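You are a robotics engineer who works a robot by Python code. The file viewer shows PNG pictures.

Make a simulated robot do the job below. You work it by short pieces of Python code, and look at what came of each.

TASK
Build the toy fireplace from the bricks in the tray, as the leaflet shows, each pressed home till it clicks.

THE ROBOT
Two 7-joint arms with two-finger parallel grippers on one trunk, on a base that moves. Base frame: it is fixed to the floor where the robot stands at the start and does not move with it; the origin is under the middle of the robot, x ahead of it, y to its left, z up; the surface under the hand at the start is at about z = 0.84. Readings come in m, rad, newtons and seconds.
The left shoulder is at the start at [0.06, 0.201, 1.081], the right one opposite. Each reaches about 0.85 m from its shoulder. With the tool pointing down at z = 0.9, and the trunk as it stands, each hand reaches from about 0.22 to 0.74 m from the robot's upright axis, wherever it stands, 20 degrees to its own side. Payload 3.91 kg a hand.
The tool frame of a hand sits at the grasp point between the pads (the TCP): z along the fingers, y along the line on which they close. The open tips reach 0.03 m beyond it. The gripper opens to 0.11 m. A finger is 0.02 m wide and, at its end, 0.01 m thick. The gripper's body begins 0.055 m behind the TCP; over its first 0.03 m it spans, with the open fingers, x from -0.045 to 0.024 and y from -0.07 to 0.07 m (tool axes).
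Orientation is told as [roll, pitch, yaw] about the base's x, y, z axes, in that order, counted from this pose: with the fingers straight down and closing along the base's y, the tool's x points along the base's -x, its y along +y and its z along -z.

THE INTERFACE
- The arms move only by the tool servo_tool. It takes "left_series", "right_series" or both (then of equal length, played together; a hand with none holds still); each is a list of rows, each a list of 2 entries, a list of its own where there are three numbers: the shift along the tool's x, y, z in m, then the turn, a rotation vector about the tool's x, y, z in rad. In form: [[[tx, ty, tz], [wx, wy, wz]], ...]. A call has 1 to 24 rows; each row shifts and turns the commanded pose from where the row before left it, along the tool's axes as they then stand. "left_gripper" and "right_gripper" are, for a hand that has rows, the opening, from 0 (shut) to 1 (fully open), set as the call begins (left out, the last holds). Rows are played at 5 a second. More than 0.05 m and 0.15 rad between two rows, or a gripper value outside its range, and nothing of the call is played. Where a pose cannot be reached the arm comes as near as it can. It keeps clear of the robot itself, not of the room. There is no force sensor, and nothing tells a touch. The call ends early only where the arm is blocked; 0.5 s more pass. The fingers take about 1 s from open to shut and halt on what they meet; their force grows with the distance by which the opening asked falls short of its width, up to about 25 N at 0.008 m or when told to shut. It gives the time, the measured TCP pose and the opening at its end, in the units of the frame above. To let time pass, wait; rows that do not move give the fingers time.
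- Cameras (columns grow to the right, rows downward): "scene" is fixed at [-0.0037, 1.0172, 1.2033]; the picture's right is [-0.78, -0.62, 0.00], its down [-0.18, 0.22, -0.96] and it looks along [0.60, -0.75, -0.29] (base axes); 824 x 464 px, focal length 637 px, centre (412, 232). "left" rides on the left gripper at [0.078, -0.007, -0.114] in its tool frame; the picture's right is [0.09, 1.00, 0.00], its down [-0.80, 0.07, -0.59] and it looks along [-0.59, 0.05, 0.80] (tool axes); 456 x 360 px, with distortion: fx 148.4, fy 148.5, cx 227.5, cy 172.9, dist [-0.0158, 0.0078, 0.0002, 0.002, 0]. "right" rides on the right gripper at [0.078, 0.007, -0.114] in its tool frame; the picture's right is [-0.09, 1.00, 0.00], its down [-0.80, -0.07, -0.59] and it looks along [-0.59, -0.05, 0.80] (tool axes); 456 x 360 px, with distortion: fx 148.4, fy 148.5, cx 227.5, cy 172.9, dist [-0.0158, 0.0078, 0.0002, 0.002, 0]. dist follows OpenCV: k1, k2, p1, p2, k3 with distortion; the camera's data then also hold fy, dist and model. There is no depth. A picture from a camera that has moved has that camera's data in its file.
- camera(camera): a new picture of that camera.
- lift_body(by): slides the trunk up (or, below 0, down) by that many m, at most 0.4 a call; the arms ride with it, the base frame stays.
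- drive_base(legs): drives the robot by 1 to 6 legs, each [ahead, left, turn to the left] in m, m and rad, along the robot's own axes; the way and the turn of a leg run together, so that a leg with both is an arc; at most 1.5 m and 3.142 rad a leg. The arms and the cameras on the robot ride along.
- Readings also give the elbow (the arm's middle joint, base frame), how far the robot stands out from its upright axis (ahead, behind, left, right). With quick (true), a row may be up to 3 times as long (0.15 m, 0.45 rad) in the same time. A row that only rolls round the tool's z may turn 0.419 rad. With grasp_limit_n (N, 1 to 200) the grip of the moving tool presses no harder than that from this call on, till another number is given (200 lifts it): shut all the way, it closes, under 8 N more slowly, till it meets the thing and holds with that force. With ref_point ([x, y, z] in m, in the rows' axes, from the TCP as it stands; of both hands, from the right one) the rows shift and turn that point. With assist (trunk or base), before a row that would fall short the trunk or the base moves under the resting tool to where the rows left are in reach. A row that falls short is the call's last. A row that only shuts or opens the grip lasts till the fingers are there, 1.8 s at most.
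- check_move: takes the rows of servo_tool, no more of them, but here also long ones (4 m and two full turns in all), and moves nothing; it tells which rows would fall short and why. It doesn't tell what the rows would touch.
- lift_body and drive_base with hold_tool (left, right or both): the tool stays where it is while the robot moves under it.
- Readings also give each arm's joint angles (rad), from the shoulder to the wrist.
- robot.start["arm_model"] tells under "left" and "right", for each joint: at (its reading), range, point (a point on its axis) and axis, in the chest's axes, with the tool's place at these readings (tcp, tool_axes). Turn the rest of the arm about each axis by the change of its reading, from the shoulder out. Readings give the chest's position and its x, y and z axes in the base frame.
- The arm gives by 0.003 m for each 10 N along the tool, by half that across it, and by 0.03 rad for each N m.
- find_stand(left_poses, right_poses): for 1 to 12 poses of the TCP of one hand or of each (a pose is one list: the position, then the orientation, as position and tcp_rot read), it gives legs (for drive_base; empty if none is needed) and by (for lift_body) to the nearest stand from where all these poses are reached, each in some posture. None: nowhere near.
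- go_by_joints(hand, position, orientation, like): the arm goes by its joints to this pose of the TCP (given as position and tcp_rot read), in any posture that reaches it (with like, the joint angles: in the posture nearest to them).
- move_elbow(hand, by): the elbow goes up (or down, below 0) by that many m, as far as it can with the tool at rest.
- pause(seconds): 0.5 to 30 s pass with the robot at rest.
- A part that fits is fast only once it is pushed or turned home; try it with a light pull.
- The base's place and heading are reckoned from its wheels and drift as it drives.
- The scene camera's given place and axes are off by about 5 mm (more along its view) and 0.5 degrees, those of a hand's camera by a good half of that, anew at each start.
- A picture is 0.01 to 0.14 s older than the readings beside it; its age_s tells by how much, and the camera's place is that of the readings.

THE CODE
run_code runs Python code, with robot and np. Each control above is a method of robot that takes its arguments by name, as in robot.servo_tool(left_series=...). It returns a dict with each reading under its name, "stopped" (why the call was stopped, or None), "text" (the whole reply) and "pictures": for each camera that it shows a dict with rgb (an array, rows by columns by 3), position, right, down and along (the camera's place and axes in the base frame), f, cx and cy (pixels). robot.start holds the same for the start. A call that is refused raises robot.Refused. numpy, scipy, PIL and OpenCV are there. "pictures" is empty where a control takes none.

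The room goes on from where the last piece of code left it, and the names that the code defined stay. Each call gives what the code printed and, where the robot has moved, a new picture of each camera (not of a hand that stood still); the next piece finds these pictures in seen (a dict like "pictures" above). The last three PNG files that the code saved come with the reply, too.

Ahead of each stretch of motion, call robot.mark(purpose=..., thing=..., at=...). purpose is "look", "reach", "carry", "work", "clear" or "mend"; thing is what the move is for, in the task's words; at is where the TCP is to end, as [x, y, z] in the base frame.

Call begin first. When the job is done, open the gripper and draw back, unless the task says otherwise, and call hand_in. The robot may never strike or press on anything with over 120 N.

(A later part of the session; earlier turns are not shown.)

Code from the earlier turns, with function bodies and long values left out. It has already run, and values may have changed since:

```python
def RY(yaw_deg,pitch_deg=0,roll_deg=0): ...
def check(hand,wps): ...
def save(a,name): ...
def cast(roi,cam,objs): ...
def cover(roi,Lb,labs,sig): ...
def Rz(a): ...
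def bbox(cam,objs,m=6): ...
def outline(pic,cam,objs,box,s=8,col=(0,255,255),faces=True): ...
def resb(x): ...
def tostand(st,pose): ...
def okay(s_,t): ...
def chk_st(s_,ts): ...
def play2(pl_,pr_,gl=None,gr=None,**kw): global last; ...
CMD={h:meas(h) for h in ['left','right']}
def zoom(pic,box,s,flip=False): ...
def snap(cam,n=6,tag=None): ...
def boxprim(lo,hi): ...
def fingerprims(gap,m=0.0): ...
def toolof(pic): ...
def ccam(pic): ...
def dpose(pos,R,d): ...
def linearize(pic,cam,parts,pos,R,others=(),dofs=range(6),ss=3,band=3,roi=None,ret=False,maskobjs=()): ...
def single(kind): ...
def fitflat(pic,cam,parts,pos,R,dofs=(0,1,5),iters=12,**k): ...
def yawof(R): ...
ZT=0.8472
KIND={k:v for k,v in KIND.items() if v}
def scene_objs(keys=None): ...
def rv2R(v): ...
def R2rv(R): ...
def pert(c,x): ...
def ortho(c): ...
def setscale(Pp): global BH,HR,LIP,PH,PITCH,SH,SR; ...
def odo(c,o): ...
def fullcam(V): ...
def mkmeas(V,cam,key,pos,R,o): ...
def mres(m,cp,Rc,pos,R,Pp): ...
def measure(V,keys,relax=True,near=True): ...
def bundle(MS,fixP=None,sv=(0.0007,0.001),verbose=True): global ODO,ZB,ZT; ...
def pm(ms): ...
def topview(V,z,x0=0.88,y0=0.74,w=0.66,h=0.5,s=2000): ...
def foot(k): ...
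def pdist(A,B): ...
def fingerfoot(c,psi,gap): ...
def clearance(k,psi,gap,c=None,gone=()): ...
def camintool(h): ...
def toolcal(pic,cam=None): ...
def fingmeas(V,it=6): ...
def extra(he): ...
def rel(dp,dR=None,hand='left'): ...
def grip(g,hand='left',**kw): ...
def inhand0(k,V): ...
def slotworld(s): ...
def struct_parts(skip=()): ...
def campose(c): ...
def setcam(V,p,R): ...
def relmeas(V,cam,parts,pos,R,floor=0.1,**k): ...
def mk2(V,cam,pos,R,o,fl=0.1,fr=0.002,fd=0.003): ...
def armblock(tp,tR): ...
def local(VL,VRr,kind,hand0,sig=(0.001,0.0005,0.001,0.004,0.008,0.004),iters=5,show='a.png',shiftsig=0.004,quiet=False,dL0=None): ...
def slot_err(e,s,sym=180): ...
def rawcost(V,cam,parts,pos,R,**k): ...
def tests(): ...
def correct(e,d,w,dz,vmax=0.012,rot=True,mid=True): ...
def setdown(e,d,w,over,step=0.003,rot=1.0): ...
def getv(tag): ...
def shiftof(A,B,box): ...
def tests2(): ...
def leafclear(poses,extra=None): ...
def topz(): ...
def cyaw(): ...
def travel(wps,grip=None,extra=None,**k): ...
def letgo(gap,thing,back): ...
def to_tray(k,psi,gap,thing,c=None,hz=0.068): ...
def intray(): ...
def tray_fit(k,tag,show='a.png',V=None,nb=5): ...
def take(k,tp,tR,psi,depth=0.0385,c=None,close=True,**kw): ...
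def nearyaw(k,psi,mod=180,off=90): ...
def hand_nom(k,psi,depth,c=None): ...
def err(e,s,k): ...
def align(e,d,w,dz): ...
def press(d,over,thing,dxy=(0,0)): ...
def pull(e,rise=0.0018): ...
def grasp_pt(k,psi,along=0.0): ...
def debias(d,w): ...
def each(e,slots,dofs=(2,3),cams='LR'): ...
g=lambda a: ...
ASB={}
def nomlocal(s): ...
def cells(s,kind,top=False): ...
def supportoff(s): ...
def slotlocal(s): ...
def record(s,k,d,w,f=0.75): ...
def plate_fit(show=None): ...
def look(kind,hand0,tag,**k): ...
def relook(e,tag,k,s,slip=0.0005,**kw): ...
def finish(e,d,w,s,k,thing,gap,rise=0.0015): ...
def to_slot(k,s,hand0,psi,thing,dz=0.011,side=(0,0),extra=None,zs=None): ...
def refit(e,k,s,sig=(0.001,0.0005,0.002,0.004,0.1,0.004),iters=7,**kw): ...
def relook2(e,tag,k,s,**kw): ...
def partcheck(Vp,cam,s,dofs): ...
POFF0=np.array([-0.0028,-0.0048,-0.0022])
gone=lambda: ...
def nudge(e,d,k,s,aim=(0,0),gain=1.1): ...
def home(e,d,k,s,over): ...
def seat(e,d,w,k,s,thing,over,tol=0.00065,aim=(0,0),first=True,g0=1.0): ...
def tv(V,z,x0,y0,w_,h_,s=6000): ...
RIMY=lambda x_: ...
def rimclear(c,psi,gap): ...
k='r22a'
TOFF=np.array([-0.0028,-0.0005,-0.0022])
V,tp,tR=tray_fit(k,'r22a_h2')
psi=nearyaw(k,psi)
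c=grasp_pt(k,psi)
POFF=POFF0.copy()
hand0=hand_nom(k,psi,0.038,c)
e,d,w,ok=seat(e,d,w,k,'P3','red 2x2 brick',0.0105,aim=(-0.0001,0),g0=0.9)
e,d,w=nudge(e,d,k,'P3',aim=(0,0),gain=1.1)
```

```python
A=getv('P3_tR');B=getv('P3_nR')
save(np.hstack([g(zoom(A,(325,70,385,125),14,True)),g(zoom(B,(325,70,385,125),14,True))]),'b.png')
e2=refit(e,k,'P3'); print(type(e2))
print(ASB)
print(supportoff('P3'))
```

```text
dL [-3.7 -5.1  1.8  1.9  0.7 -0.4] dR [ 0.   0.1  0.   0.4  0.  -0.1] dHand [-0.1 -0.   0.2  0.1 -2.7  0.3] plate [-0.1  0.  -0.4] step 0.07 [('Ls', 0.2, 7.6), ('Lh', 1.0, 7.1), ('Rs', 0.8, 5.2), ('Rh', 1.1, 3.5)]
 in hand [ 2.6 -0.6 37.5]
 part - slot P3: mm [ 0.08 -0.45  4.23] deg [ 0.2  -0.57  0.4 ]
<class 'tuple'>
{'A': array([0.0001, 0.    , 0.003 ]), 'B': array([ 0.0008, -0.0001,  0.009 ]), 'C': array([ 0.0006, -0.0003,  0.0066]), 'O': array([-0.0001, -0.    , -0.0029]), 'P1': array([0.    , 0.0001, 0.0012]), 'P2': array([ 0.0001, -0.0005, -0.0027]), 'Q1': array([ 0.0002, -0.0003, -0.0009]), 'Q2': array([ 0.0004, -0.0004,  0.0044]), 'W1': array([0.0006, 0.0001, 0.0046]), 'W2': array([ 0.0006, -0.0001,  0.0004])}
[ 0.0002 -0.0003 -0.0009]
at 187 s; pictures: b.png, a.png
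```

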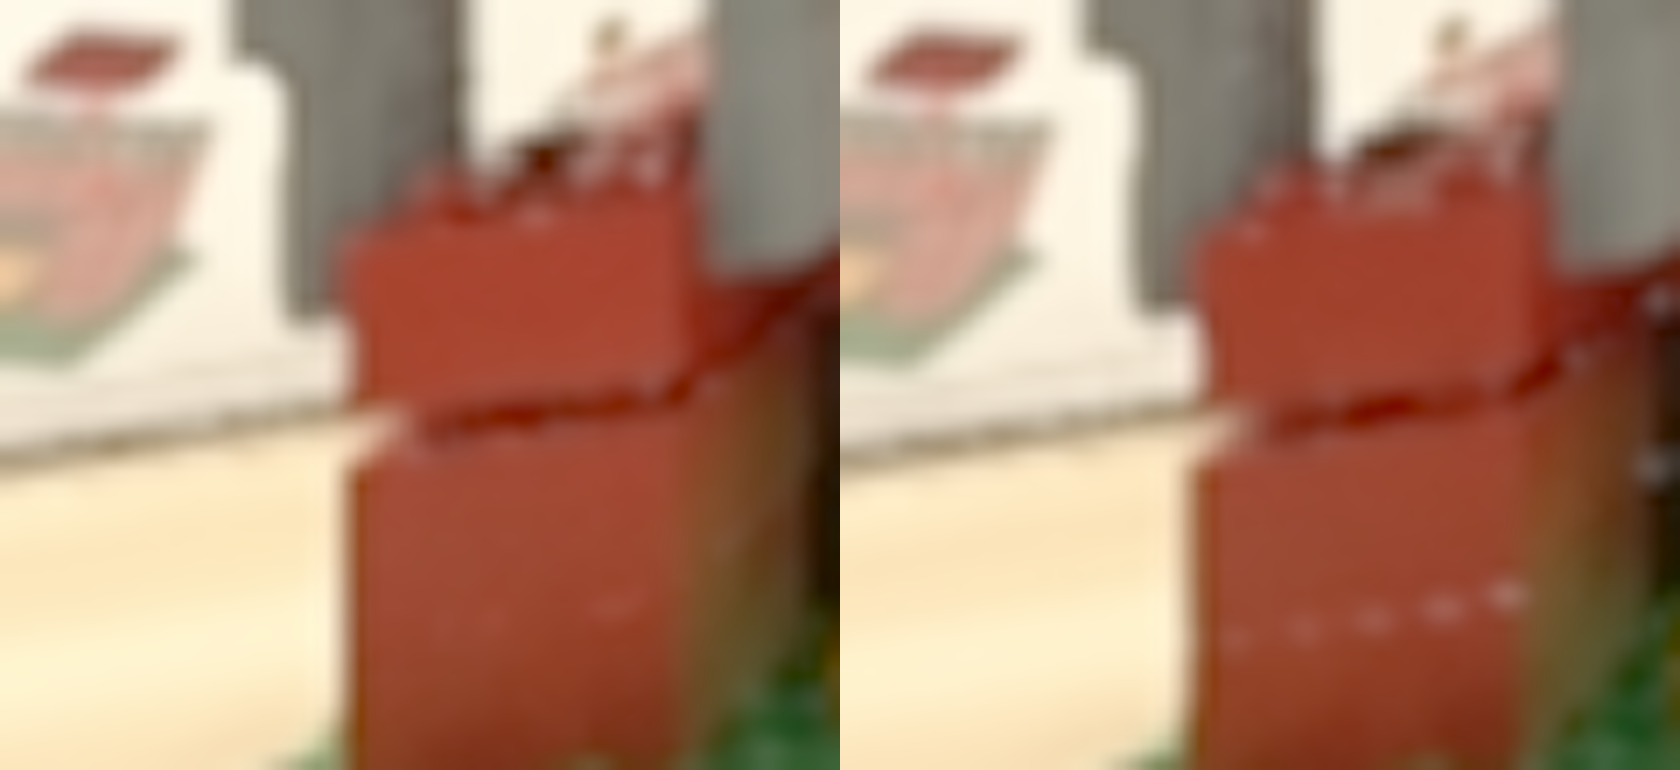

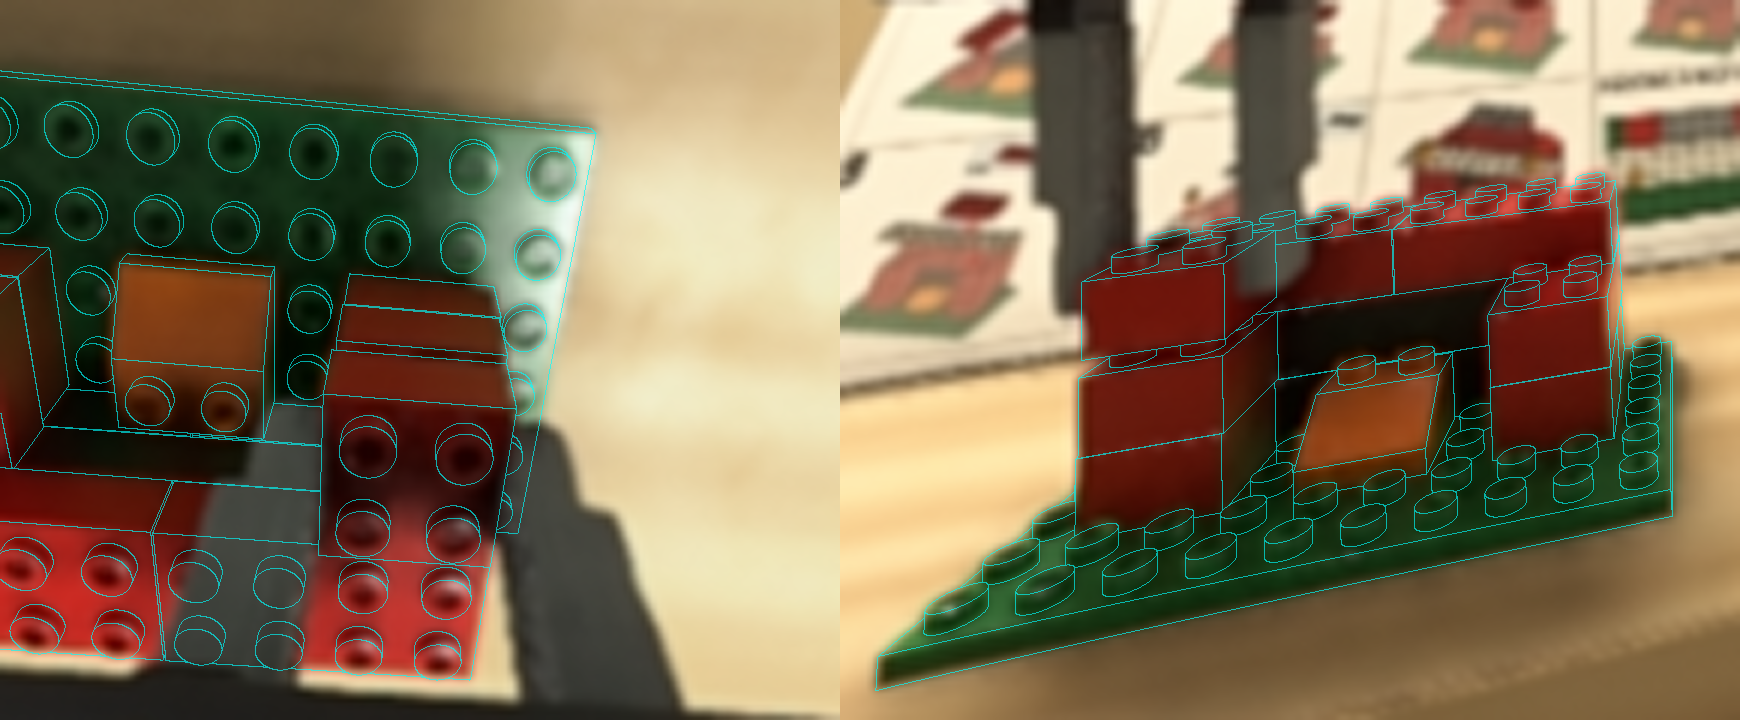

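```python
e,d,w=e2
e,d,w=nudge(e,d,k,'P3',aim=(-0.0001,0.00015),gain=1.1); print(d*1e3,np.degrees(w))
C_=getv('P3_nR')
save(np.hstack([g(zoom(B,(325,70,385,125),14,True)),g(zoom(C_,(325,70,385,125),14,True))]),'b.png')
```

```text
left at [ 0.5328 -0.1424  0.9266] rpy [-0.23 -0.34  3.32] err mm [-1.5 -2.5  2.8] rot err [-0.21 -0.36  0.21] gap 0.0306 q [-0.01  0.76  0.14  1.55 -0.56  0.95  1.43]
 dL [-4.  -5.1  1.2  2.6  1.5 -0.4] dR [-0.   0.1 -0.   0.4  0.1  0.1] dHand [ 0.2  0.   0.2 -0.9  3.4  1.1] plate [-0.2 -0.2 -2.9] step 0.08 [('Ls', 0.4, 7.6), ('Lh', 1.2, 6.7), ('Rs', 0.5, 5.1), ('Rh', 1.1, 3.8)]
 true-reading [-2.5 -2.6 -1.6] true-cmd [-4.  -5.1  1.2] in hand [ 2.7 -0.6 37.7]
 part - slot P3: mm [-0.61  0.4   3.43] deg [0.21 0.1  0.47]
[-0.6283  0.3729  3.4283] [0.2052 0.1073 0.3556]
at 188 s; pictures: scene, b.png
```

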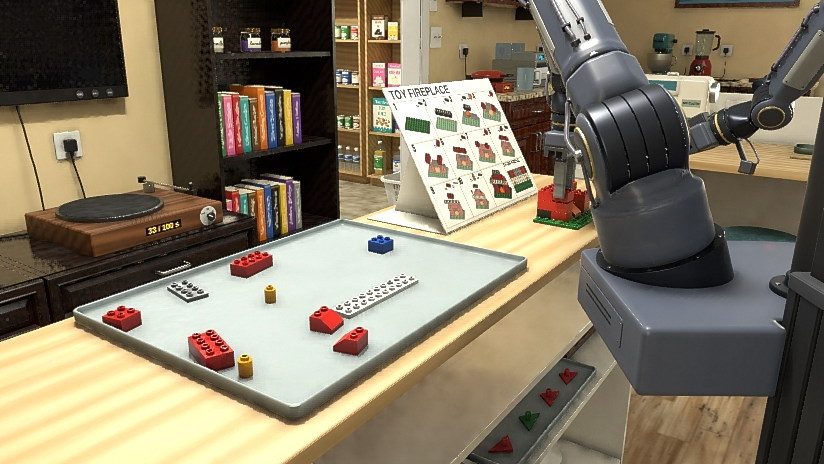

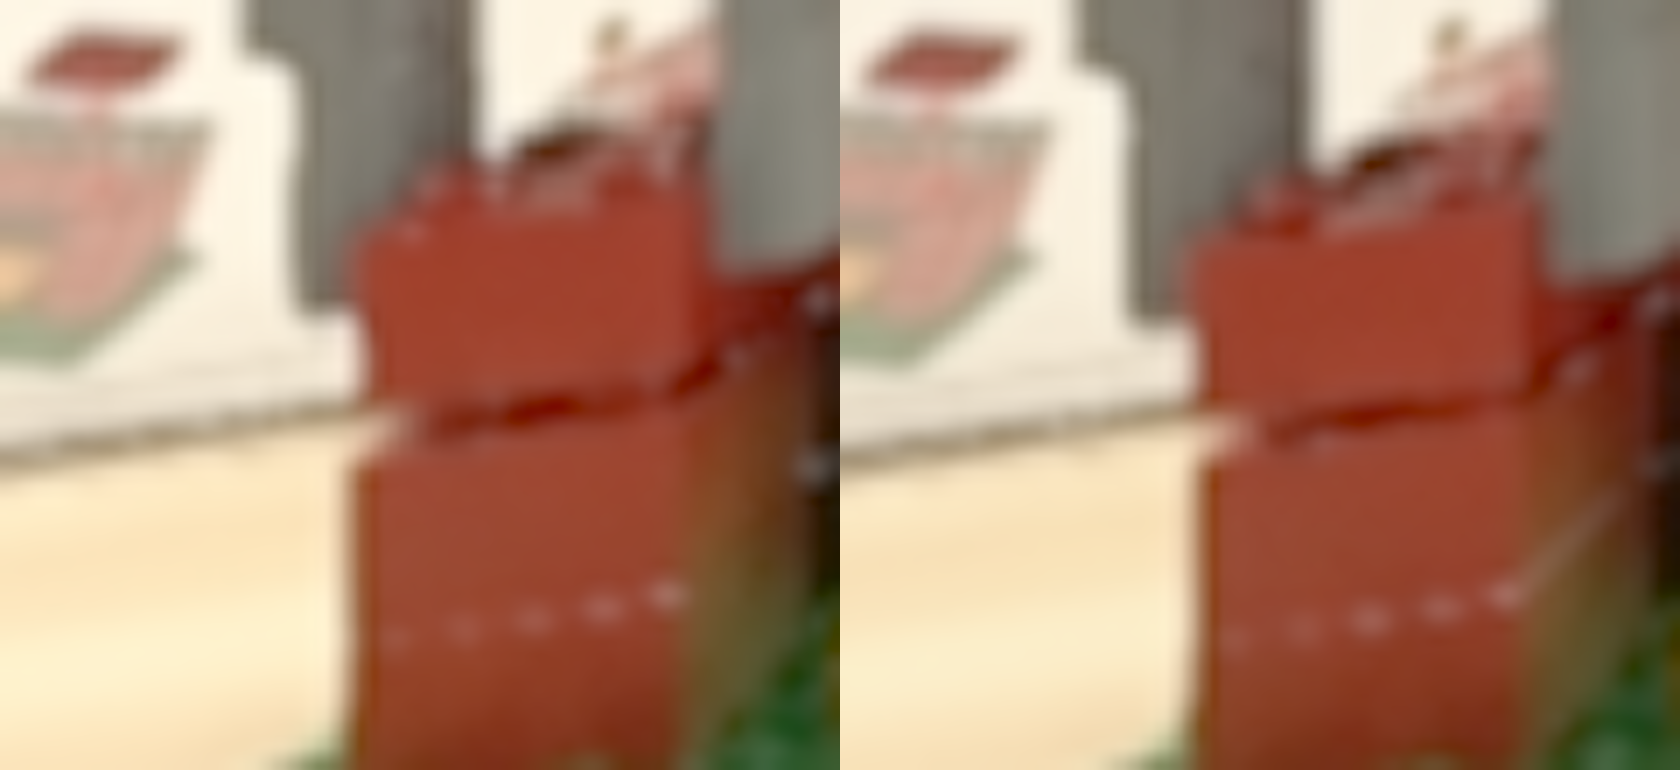

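```python
z0=d[2]; e,d,w=home(e,d,k,'P3',0.0105); print('sank',(z0-d[2])*1e3,d*1e3,np.degrees(w))
C_=getv('P3_pR'); save(g(zoom(C_,(325,70,385,125),14,True)),'b.png')
```

```text
left at [ 0.5344 -0.1411  0.923 ] rpy [-0.23 -0.23  3.32] err mm [ 0.1 -1.2  9.9] rot err [-0.22 -0.24  0.21] gap 0.0307 q [-0.01  0.77  0.14  1.54 -0.56  0.95  1.42]
 dL [-2.9 -4.9  8.2  0.7  1.4 -1.1] dR [ 0.1  0.1 -0.   0.4  0.4  0.3] dHand [ 0.4  0.  -0.4  0.   8.2 -0.3] plate [0.5 0.  2.7] step 0.17 [('Ls', 0.4, 7.6), ('Lh', 3.4, 6.5), ('Rs', 0.6, 4.8), ('Rh', 2.1, 2.9)]
 true-reading [-3.  -3.7 -1.7] true-cmd [-2.9 -4.9  8.2] in hand [ 3.1 -0.6 37.2]
 part - slot P3: mm [-0.36  0.44  0.09] deg [0.02 0.45 0.34]
sank 3.3408775924893552 [-0.3841  0.4183  0.0874] [0.0013 0.4498 0.2272]
at 189 s; pictures: scene, left, a.png, b.png
```

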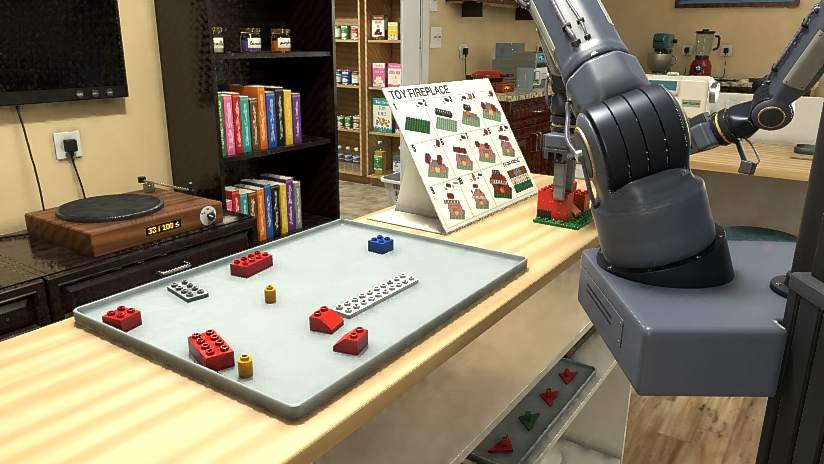

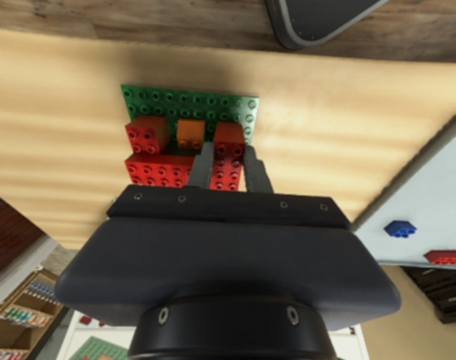

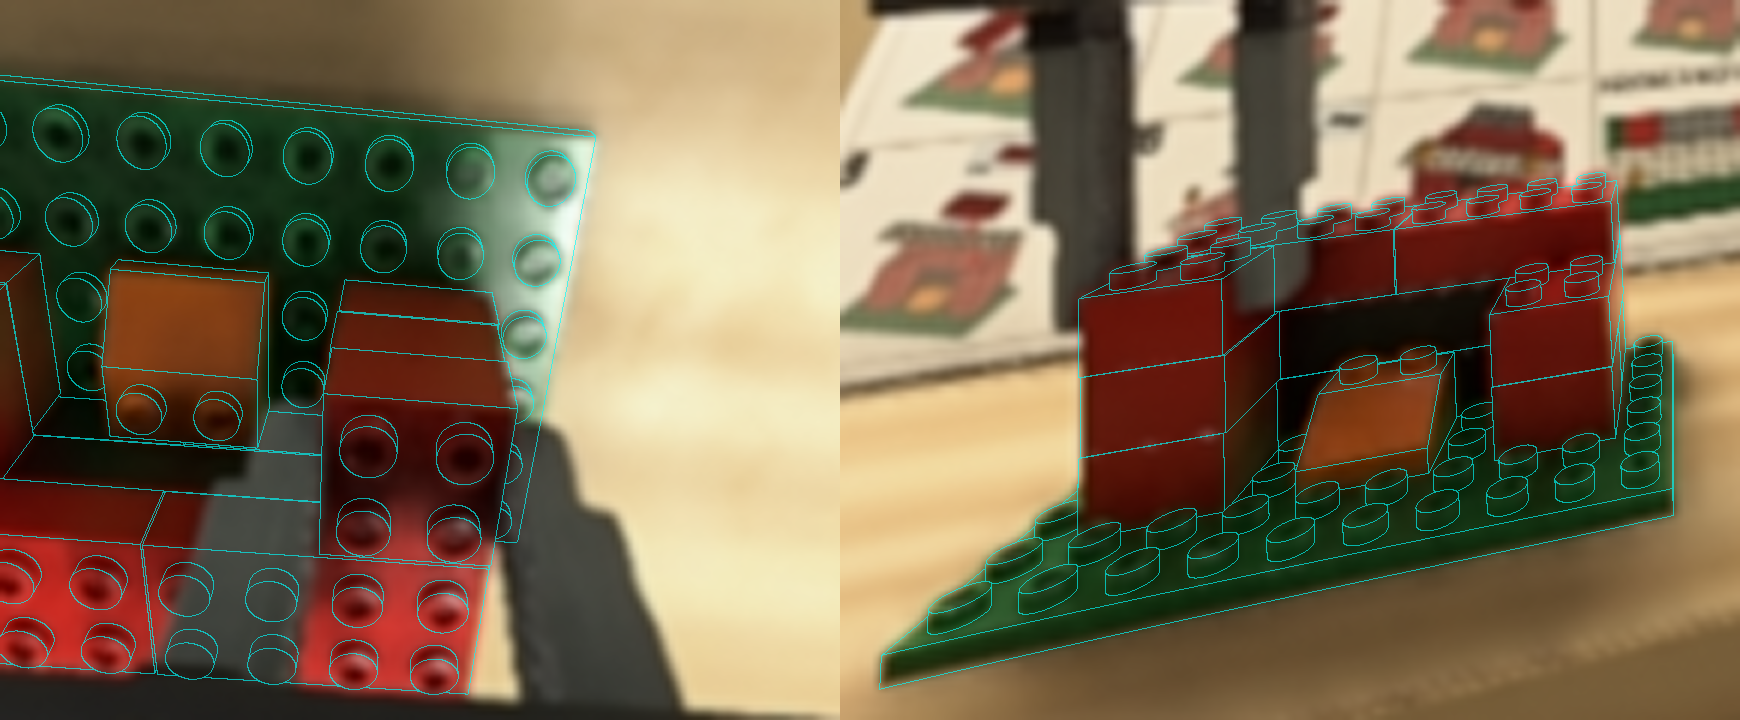

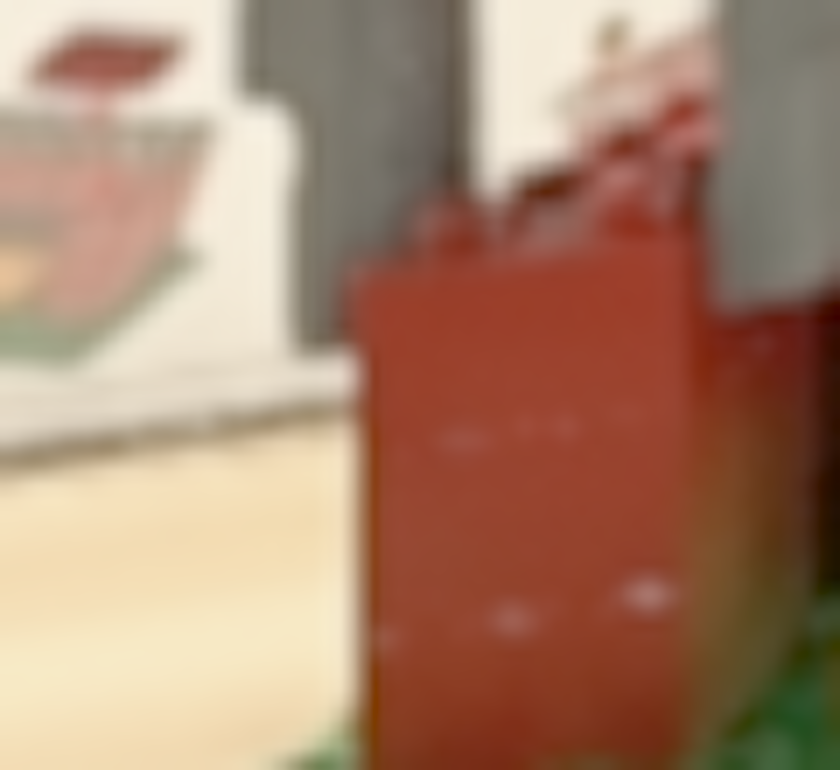

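```python
finish(e,d,w,'P3',k,'red 2x2 brick',0.041,rise=0.002)
k='r22c'; psi=nearyaw(k,-73.3); c=grasp_pt(k,psi); print(psi,c,clearance(k,psi,0.042,gone=gone()),rimclear(c,psi,0.040),rimclear(c+[0,-0.0015,0],psi,0.040))
for ps in (psi,psi+90):
    c_=grasp_pt(k,ps); print(ps,rimclear(c_,ps,0.040))
    p,R=CMD['left']
    for z in (0.068,0.0385):
        print(check('left',[(p+[0,0,0.05],R),(np.array([0.6,0.15,0.96]),RY(ps/2)),(np.array([c_[0],c_[1],0.95])-TOFF,RY(ps)),(np.array([c_[0],c_[1],ZT+z])-TOFF,RY(ps))]))
```

```text
left at [ 0.5337 -0.1409  0.9247] rpy [ 0.11 -0.23  3.32] err mm [-0.6 -1.  -0.8] rot err [ 0.13 -0.22  0.21] gap 0.0307 q [-0.02  0.76  0.14  1.55 -0.56  0.95  1.43]
 PULL: hand rose 1.7 mm; plate rose 0.7 mm (right cam); plate moved against hand [ 0.01  0.04 -0.11]
 as built P3 [-0.02  0.06  2.09]
left at [ 0.5336 -0.1418  0.9237] rpy [ 0.11 -0.23  3.32] err mm [-0.7 -1.9 -0.1] rot err [ 0.13 -0.22  0.21] gap 0.0405 q [-0.01  0.77  0.14  1.55 -0.56  0.95  1.42]
-73.22445318354298 [0.7276 0.6753 0.8445] [('grey', 82.8), ('r24f', 89.2)] 4.4 5.9
-73.22445318354298 4.4
every row is in reach
{'stopped': None, 'text': 'every row is in reach', 'every row is in reach': '', 'pictures': {}}
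every row is in reach
{'stopped': None, 'text': 'every row is in reach', 'every row is in reach': '', 'pictures': {}}
16.775546816457023 -15.0
every row is in reach
{'stopped': None, 'text': 'every row is in reach', 'every row is in reach': '', 'pictures': {}}
every row is in reach
{'stopped': None, 'text': 'every row is in reach', 'every row is in reach': '', 'pictures': {}}
at 191 s; pictures: scene, left
```

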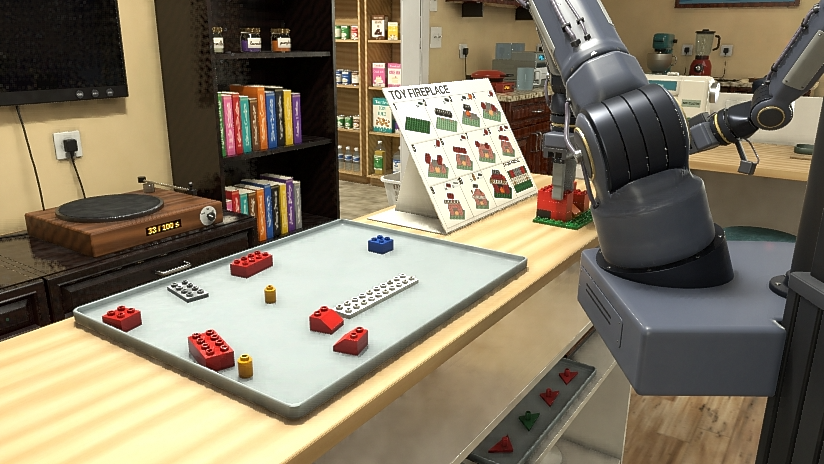

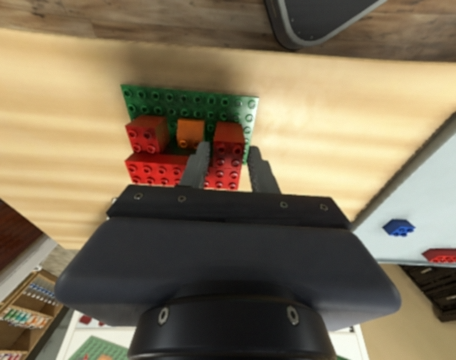

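```python
to_tray(k,psi,0.0405,'red 2x2 brick',c=c+[0,-0.001,0])
V,tp,tR=tray_fit(k,'r22c_h'); Vp,cam=plate_fit(); partcheck(Vp,cam,'P3',(2,3)); save(g(zoom(Vp,(245,35,400,150),8,True)),'b.png')
psi=nearyaw(k,psi); c=grasp_pt(k,psi); print(psi,c,rimclear(c,psi,0.0405))
```

```text
rows 22 leaflet clearance 0.06
left at [0.7264 0.6747 0.916 ] rpy [  0.    -0.06 -72.88] err mm [-4.  -0.1  1.3] rot err [-0.05 -0.02  0.34] gap 0.0405 q [ 1.68  0.92  0.08  0.5  -0.04  1.37 -2.02]
 dv [-0.9 -0.2 -0.2 -1.9  1.4 -2.2] r22c moved [  0.4  -0.4 -23.5] [('r22c', 1), ('r24f', 0), ('y1', 2), ('s2', 2)] true-cmd [-3.7 -1.3  0.3]
 part in tool [ 2.9  1.  70.5] yaw 15.4 tool [  0.1    0.01 -72.9 ]
 plate [ 0.5315 -0.1926  0.8396] 2.93 moved [0.6 0.5 0. ] 6.5
 check P3 [ 0.   -0.    0.54] [0.18 0.   0.  ] 4.5
-74.57017567827208 [0.7279 0.6749 0.8445] 5.5
at 197 s; pictures: scene, left, a.png, b.png
```

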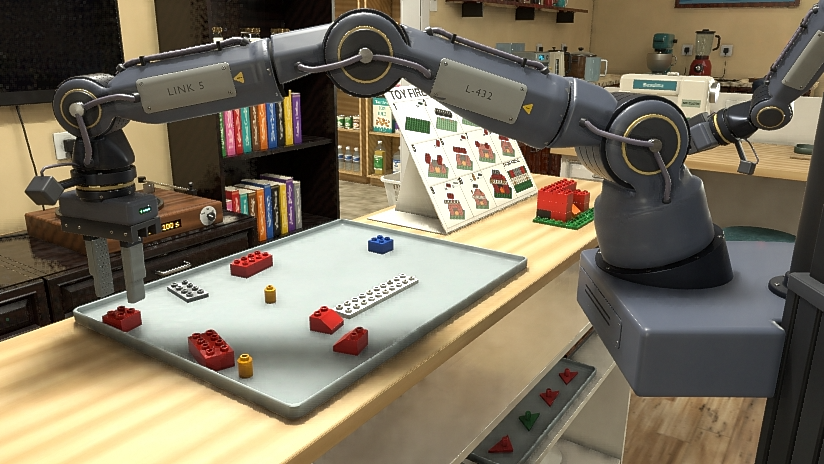

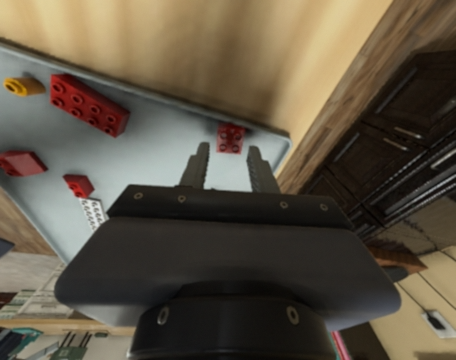

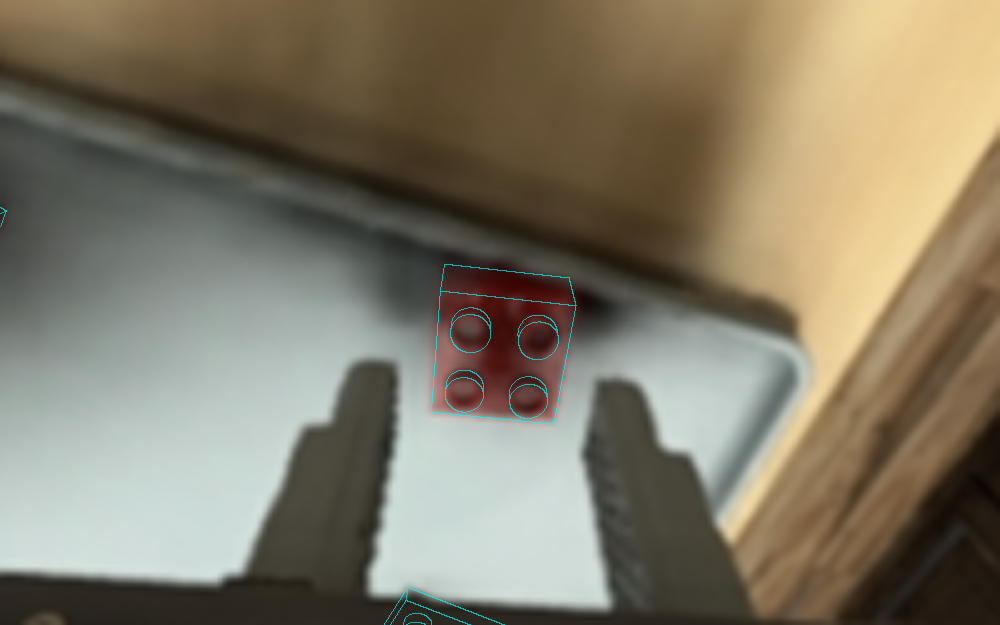

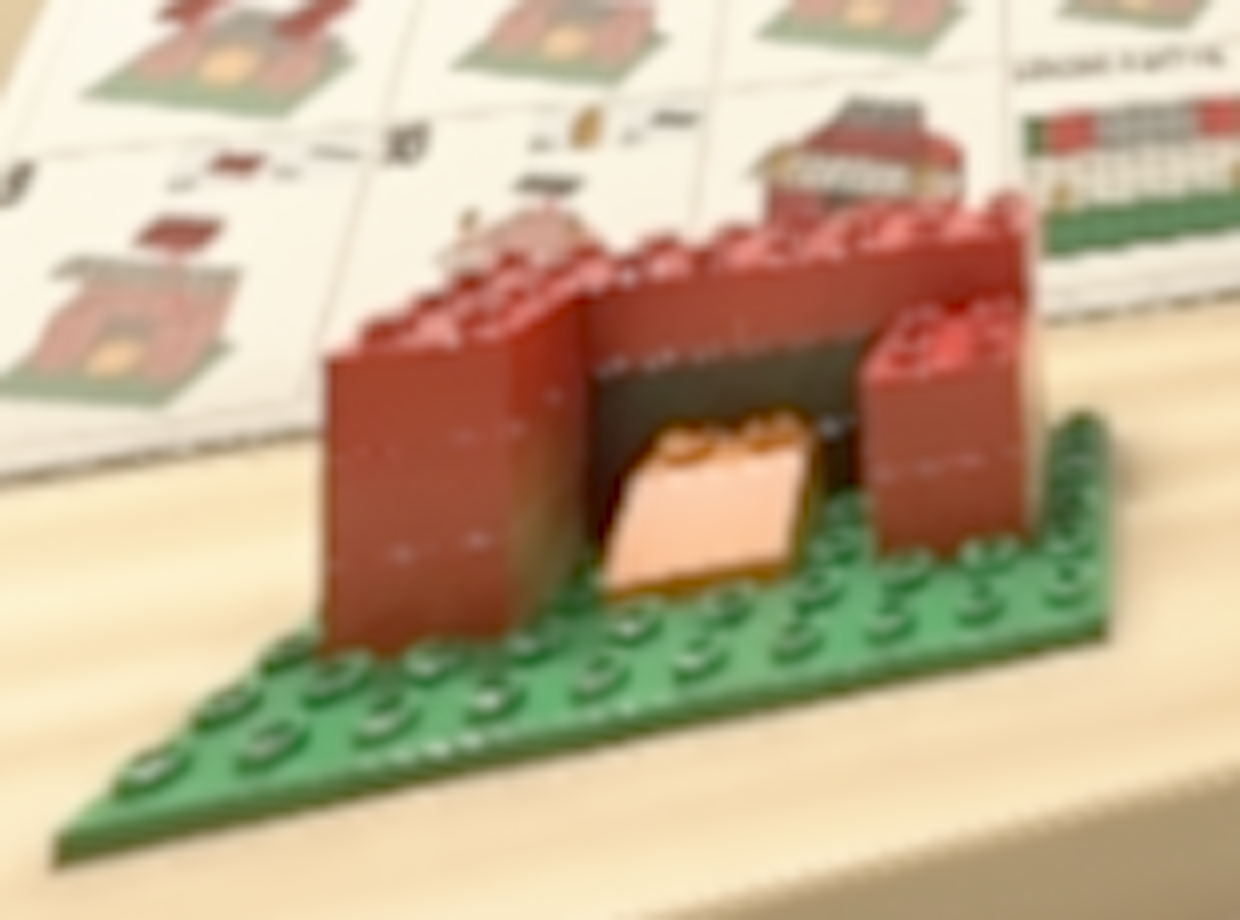

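```python
POFF=POFF0.copy(); c=c+np.array([0.0003,-0.001,0])
robot.mark(purpose='reach',thing='red 2x2 brick',at=[float(c[0]),float(c[1]),ZT+0.0385])
take(k,tp,tR,psi,c=c,depth=0.0385)
hand0=hand_nom(k,psi,0.038,c)
to_slot(k,'P4',hand0,0,'red 2x2 brick',side=(-0.003,0))
e=look(KIND[k],hand0,'P4_h',dL0=POFF); d,w=debias(*err(e,'P4',k)); print(d*1e3,np.degrees(w))
```

```text
left at [0.7281 0.6751 0.885 ] rpy [ -0.23   0.   -74.71] err mm [-3.8 -0.   1.9] rot err [-0.06  0.22  0.18] gap 0.0405 q [ 1.67  0.97  0.08  0.5  -0.04  1.33 -2.05]
left at [0.728  0.6753 0.8848] rpy [ -0.29   0.   -74.71] err mm [-3.9  0.2  1.7] rot err [-0.08  0.28  0.18] gap 0.0307 q [ 1.67  0.97  0.08  0.5  -0.05  1.33 -2.05]
 rows 25 leaflet clearance 0.053
left at [ 0.5374 -0.2364  0.9348] rpy [-0.29 -0.06  3.27] err mm [ 0.2 -1.3 -0.3] rot err [-0.28 -0.07  0.21] gap 0.0307 q [-0.11  0.99  0.18  1.13 -0.54  1.15  1.41]
 dL [-2.6 -4.6 -2.1  0.6  0.   1.4] dR [-0.  -0.1 -0.   0.7 -0.4 -0.6] dHand [ 1.9 -0.  -0.2 -0.7  6.7  0.5] plate [-0.1  0.3  2.7] step 0.24 [('Ls', 1.1, 14.8), ('Lh', 1.5, 6.5), ('Rs', 1.1, 6.4), ('Rh', 2.7, 4.1)]
 true-reading [-2.8 -3.3 -1.8] true-cmd [-2.6 -4.6 -2.1] in hand [ 4.9 -0.5 37.8]
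 part - slot P4: mm [-4.89 -0.24 11.29] deg [0.  0.6 0.1]
[-4.8723 -0.4994 11.295 ] [-0.0273  0.5999 -0.0189]
at 205 s; pictures: scene, left, a.png
```

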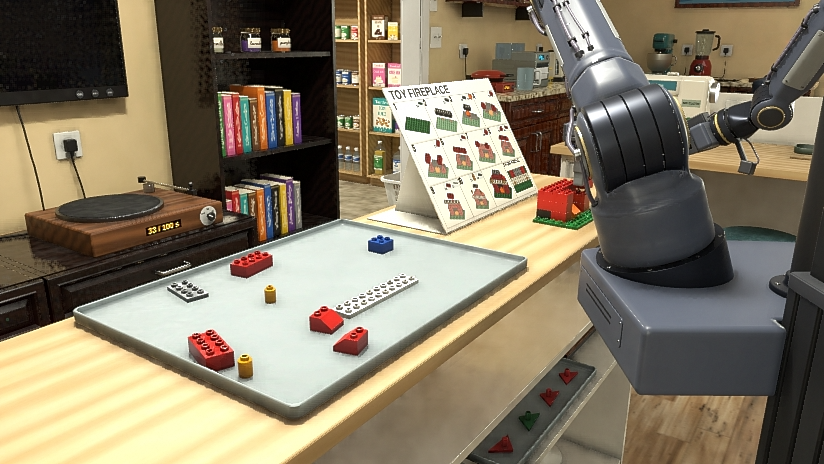

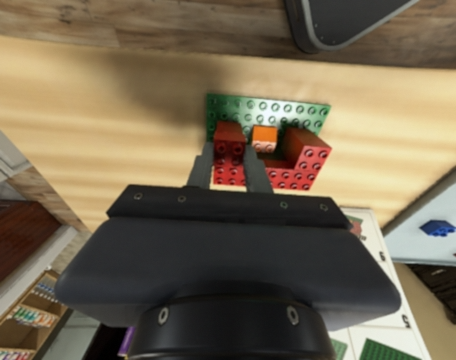

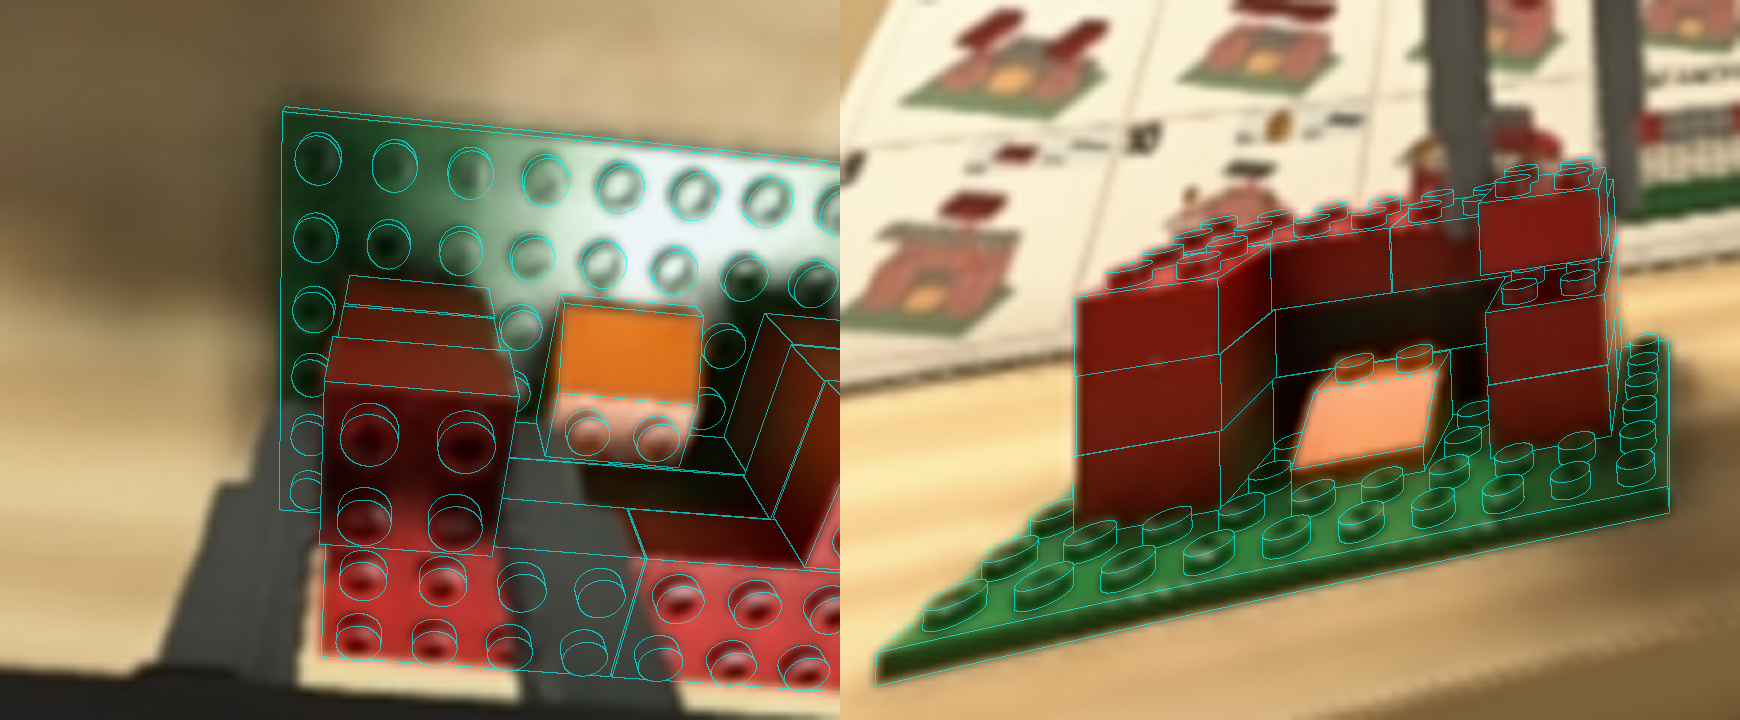

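```python
e,d,w,ok=seat(e,d,w,k,'P4','red 2x2 brick',0.0105,aim=(-0.0002,0.0),g0=0.95); print(ok,d*1e3,np.degrees(w))
```

```text
left at [ 0.5412 -0.2359  0.9296] rpy [-0.29  0.06  3.27] err mm [-0.4 -1.3  0.1] rot err [-0.29  0.04  0.21] gap 0.0307 q [-0.1   1.    0.17  1.13 -0.54  1.15  1.4 ]
 dL [-3.5 -4.3 -1.  -0.3 -0.7  1.3] dR [-0.  -0.1  0.   0.7 -0.4 -0.6] dHand [ 0.3  0.1 -0.2 -0.6  4.4 -0.6] plate [-0.  -0.1  1. ] step 0.12 [('Ls', 0.7, 15.1), ('Lh', 0.5, 7.0), ('Rs', 1.1, 6.3), ('Rh', 0.5, 3.7)]
 true-reading [-3.  -3.  -1.1] true-cmd [-3.5 -4.3 -1. ] in hand [ 5.2 -0.4 37.6]
 part - slot P4: mm [-1.55  0.58  6.97] deg [0.   0.4  0.12]
left at [ 0.543  -0.2372  0.9289] rpy [-0.29  0.06  3.27] err mm [-0.  -2.1  0.5] rot err [-0.29  0.04  0.21] gap 0.0307 q [-0.1   1.    0.17  1.12 -0.54  1.15  1.4 ]
 dL [-3.5 -4.7 -1.2  1.5 -0.9  1.2] dR [-0.  -0.1 -0.   0.3 -0.3 -0.6] dHand [ 0.3 -0.  -0.  -0.3 10.  -0.3] plate [ 0.3 -0.2  2.5] step 0.25 [('Ls', 0.8, 14.9), ('Lh', 1.2, 7.0), ('Rs', 0.3, 6.5), ('Rh', 1.5, 3.9)]
 true-reading [-3.4 -2.6 -1.7] true-cmd [-3.5 -4.7 -1.2] in hand [ 5.5 -0.5 37.6]
 part - slot P4: mm [-0.93 -0.31  5.69] deg [-0.06  0.71 -0.11]
left at [ 0.542  -0.2376  0.9257] rpy [-0.29 -0.06  3.27] err mm [-1.5 -2.8  1.7] rot err [-0.28 -0.07  0.21] gap 0.0307 q [-0.1   1.01  0.17  1.12 -0.54  1.14  1.4 ]
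 dL [-4.2 -5.3  0.3  0.5  1.2  0.7] dR [ 0.  -0.1 -0.1  0.7 -0.2 -0.3] dHand [ 0.3  0.  -0.2 -1.   8.7  1.1] plate [-0.1 -0.4  0.9] step 0.14 [('Ls', 0.3, 15.0), ('Lh', 1.9, 6.9), ('Rs', 0.5, 6.6), ('Rh', 1.7, 3.4)]
 true-reading [-2.7 -2.5 -1.4] true-cmd [-4.2 -5.3  0.3] in hand [ 5.8 -0.5 37.5]
 part - slot P4: mm [-1.5  -0.21  2.92] deg [-0.07  0.81 -0.27]
left at [ 0.5427 -0.2363  0.9218] rpy [-0.34  0.06  3.27] err mm [-0.8 -1.5  8.9] rot err [-0.35  0.04  0.21] gap 0.0307 q [-0.09  1.02  0.17  1.12 -0.54  1.14  1.4 ]
 dL [-3.5 -5.2  7.6  1.8 -1.2 -0.2] dR [ 0.1  0.  -0.   0.6  0.3 -0.3] dHand [ 0.2  0.  -0.1 -1.6  9.6 -0.2] plate [ 0.4 -0.3 -0.4] step 0.13 [('Ls', 0.3, 14.1), ('Lh', 4.8, 6.4), ('Rs', 0.7, 6.3), ('Rh', 2.9, 3.2)]
 true-reading [-2.6 -3.8 -1.4] true-cmd [-3.5 -5.2  7.6] in hand [ 6.  -0.4 37.4]
 part - slot P4: mm [-1.18  0.1  -0.86] deg [-0.09  0.73 -0.05]
 sank 3.8 mm
True [-1.1818  0.0367 -0.8567] [-0.1321  0.7225 -0.1639]
at 208 s; pictures: scene, left, a.png
```

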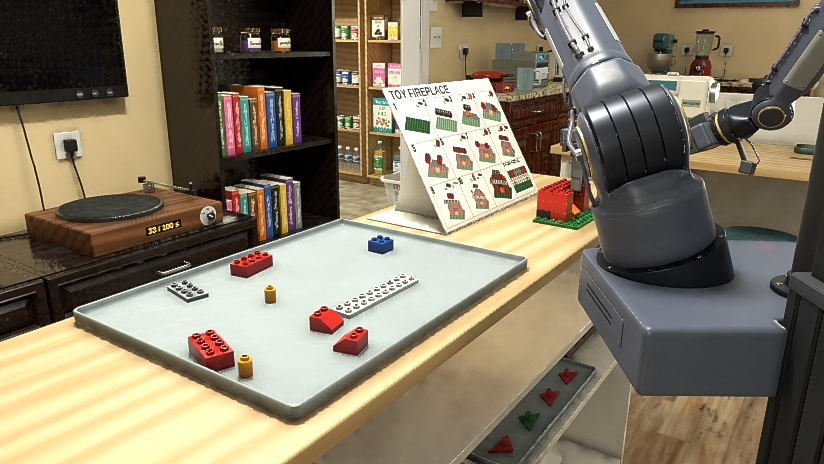

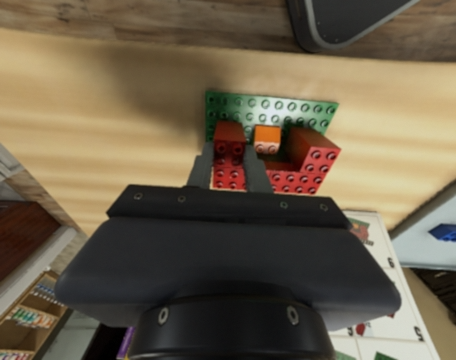

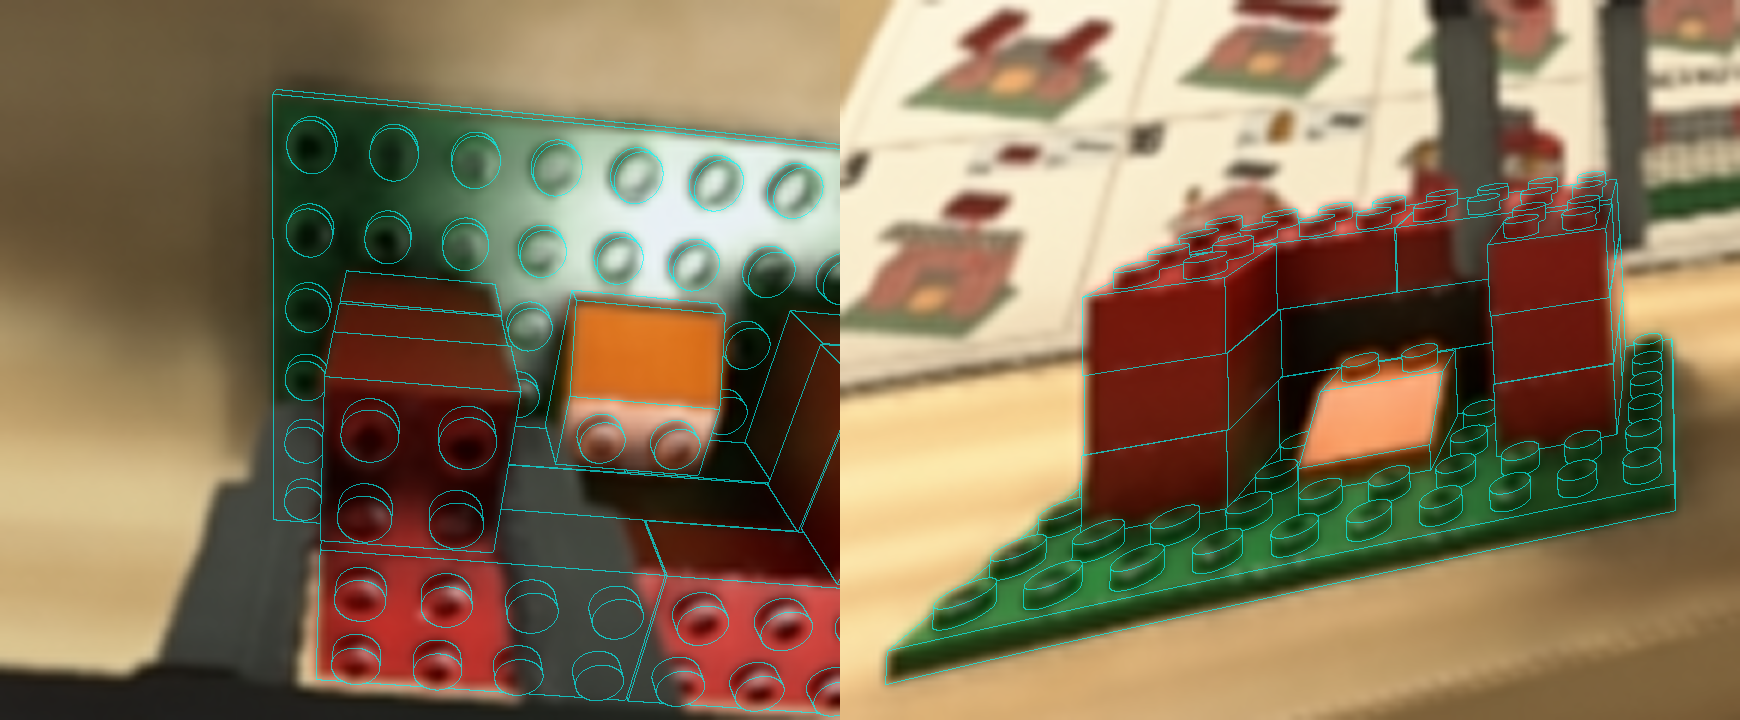

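```python
finish(e,d*[0.3,1,1],w,'P4',k,'red 2x2 brick',0.041,rise=0.002)
k='r24e'; psi=nearyaw(k,-77); c=grasp_pt(k,psi); print(psi,c,clearance(k,psi,0.046,gone=gone()))
to_tray(k,psi,0.043,'red 2x4 brick',c=c)
V,tp,tR=tray_fit(k,'r24e_h'); Vp,cam=plate_fit(); partcheck(Vp,cam,'P4',(2,3)); save(g(zoom(Vp,(245,35,400,150),8,True)),'b.png')
```

```text
left at [ 0.5423 -0.2368  0.9251] rpy [-0.34  0.06  3.27] err mm [-1.2 -2.   0.5] rot err [-0.35  0.04  0.21] gap 0.0307 q [-0.1   1.01  0.17  1.13 -0.54  1.14  1.4 ]
 PULL: hand rose 3.3 mm; plate rose 1.1 mm (right cam); plate moved against hand [-0.01 -0.06 -0.44]
 as built P4 [ 0.17 -0.45  2.19]
left at [ 0.5425 -0.2375  0.9213] rpy [-0.29  0.06  3.27] err mm [-1.  -2.7 -0.3] rot err [-0.29  0.04  0.21] gap 0.0406 q [-0.1   1.01  0.16  1.13 -0.54  1.13  1.4 ]
-77.0225023576479 [0.77   0.4419 0.8445] [('grey', 81.7), ('y2', 91.5)]
 rows 19 leaflet clearance 0.045
left at [0.7692 0.4428 0.9129] rpy [  0.06   0.   -76.55] err mm [-3.6  0.4 -1.8] rot err [ 0.01 -0.06  0.48] gap 0.0406 q [ 1.38  0.61  0.22  1.19 -0.29  1.03 -1.56]
 dv [-3.2  2.9  1.2  0.3  1.8  1.6] r24e moved [-0.4 -0.2 -9.5] [('r24e', 1), ('y2', 0), ('white', 1)] true-cmd [-4.5 -2.4 -2.8]
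 part in tool [ 2.9  1.  67.4] yaw 12.4 tool [  0.22   0.27 -76.57]
 plate [ 0.5322 -0.1928  0.8396] 3.36 moved [0.2 0.5 0. ] 6.5
 check P4 [ 0.  -0.   0.3] [1.68 0.   0.  ] 4.5
at 215 s; pictures: scene, left, a.png, b.png
```

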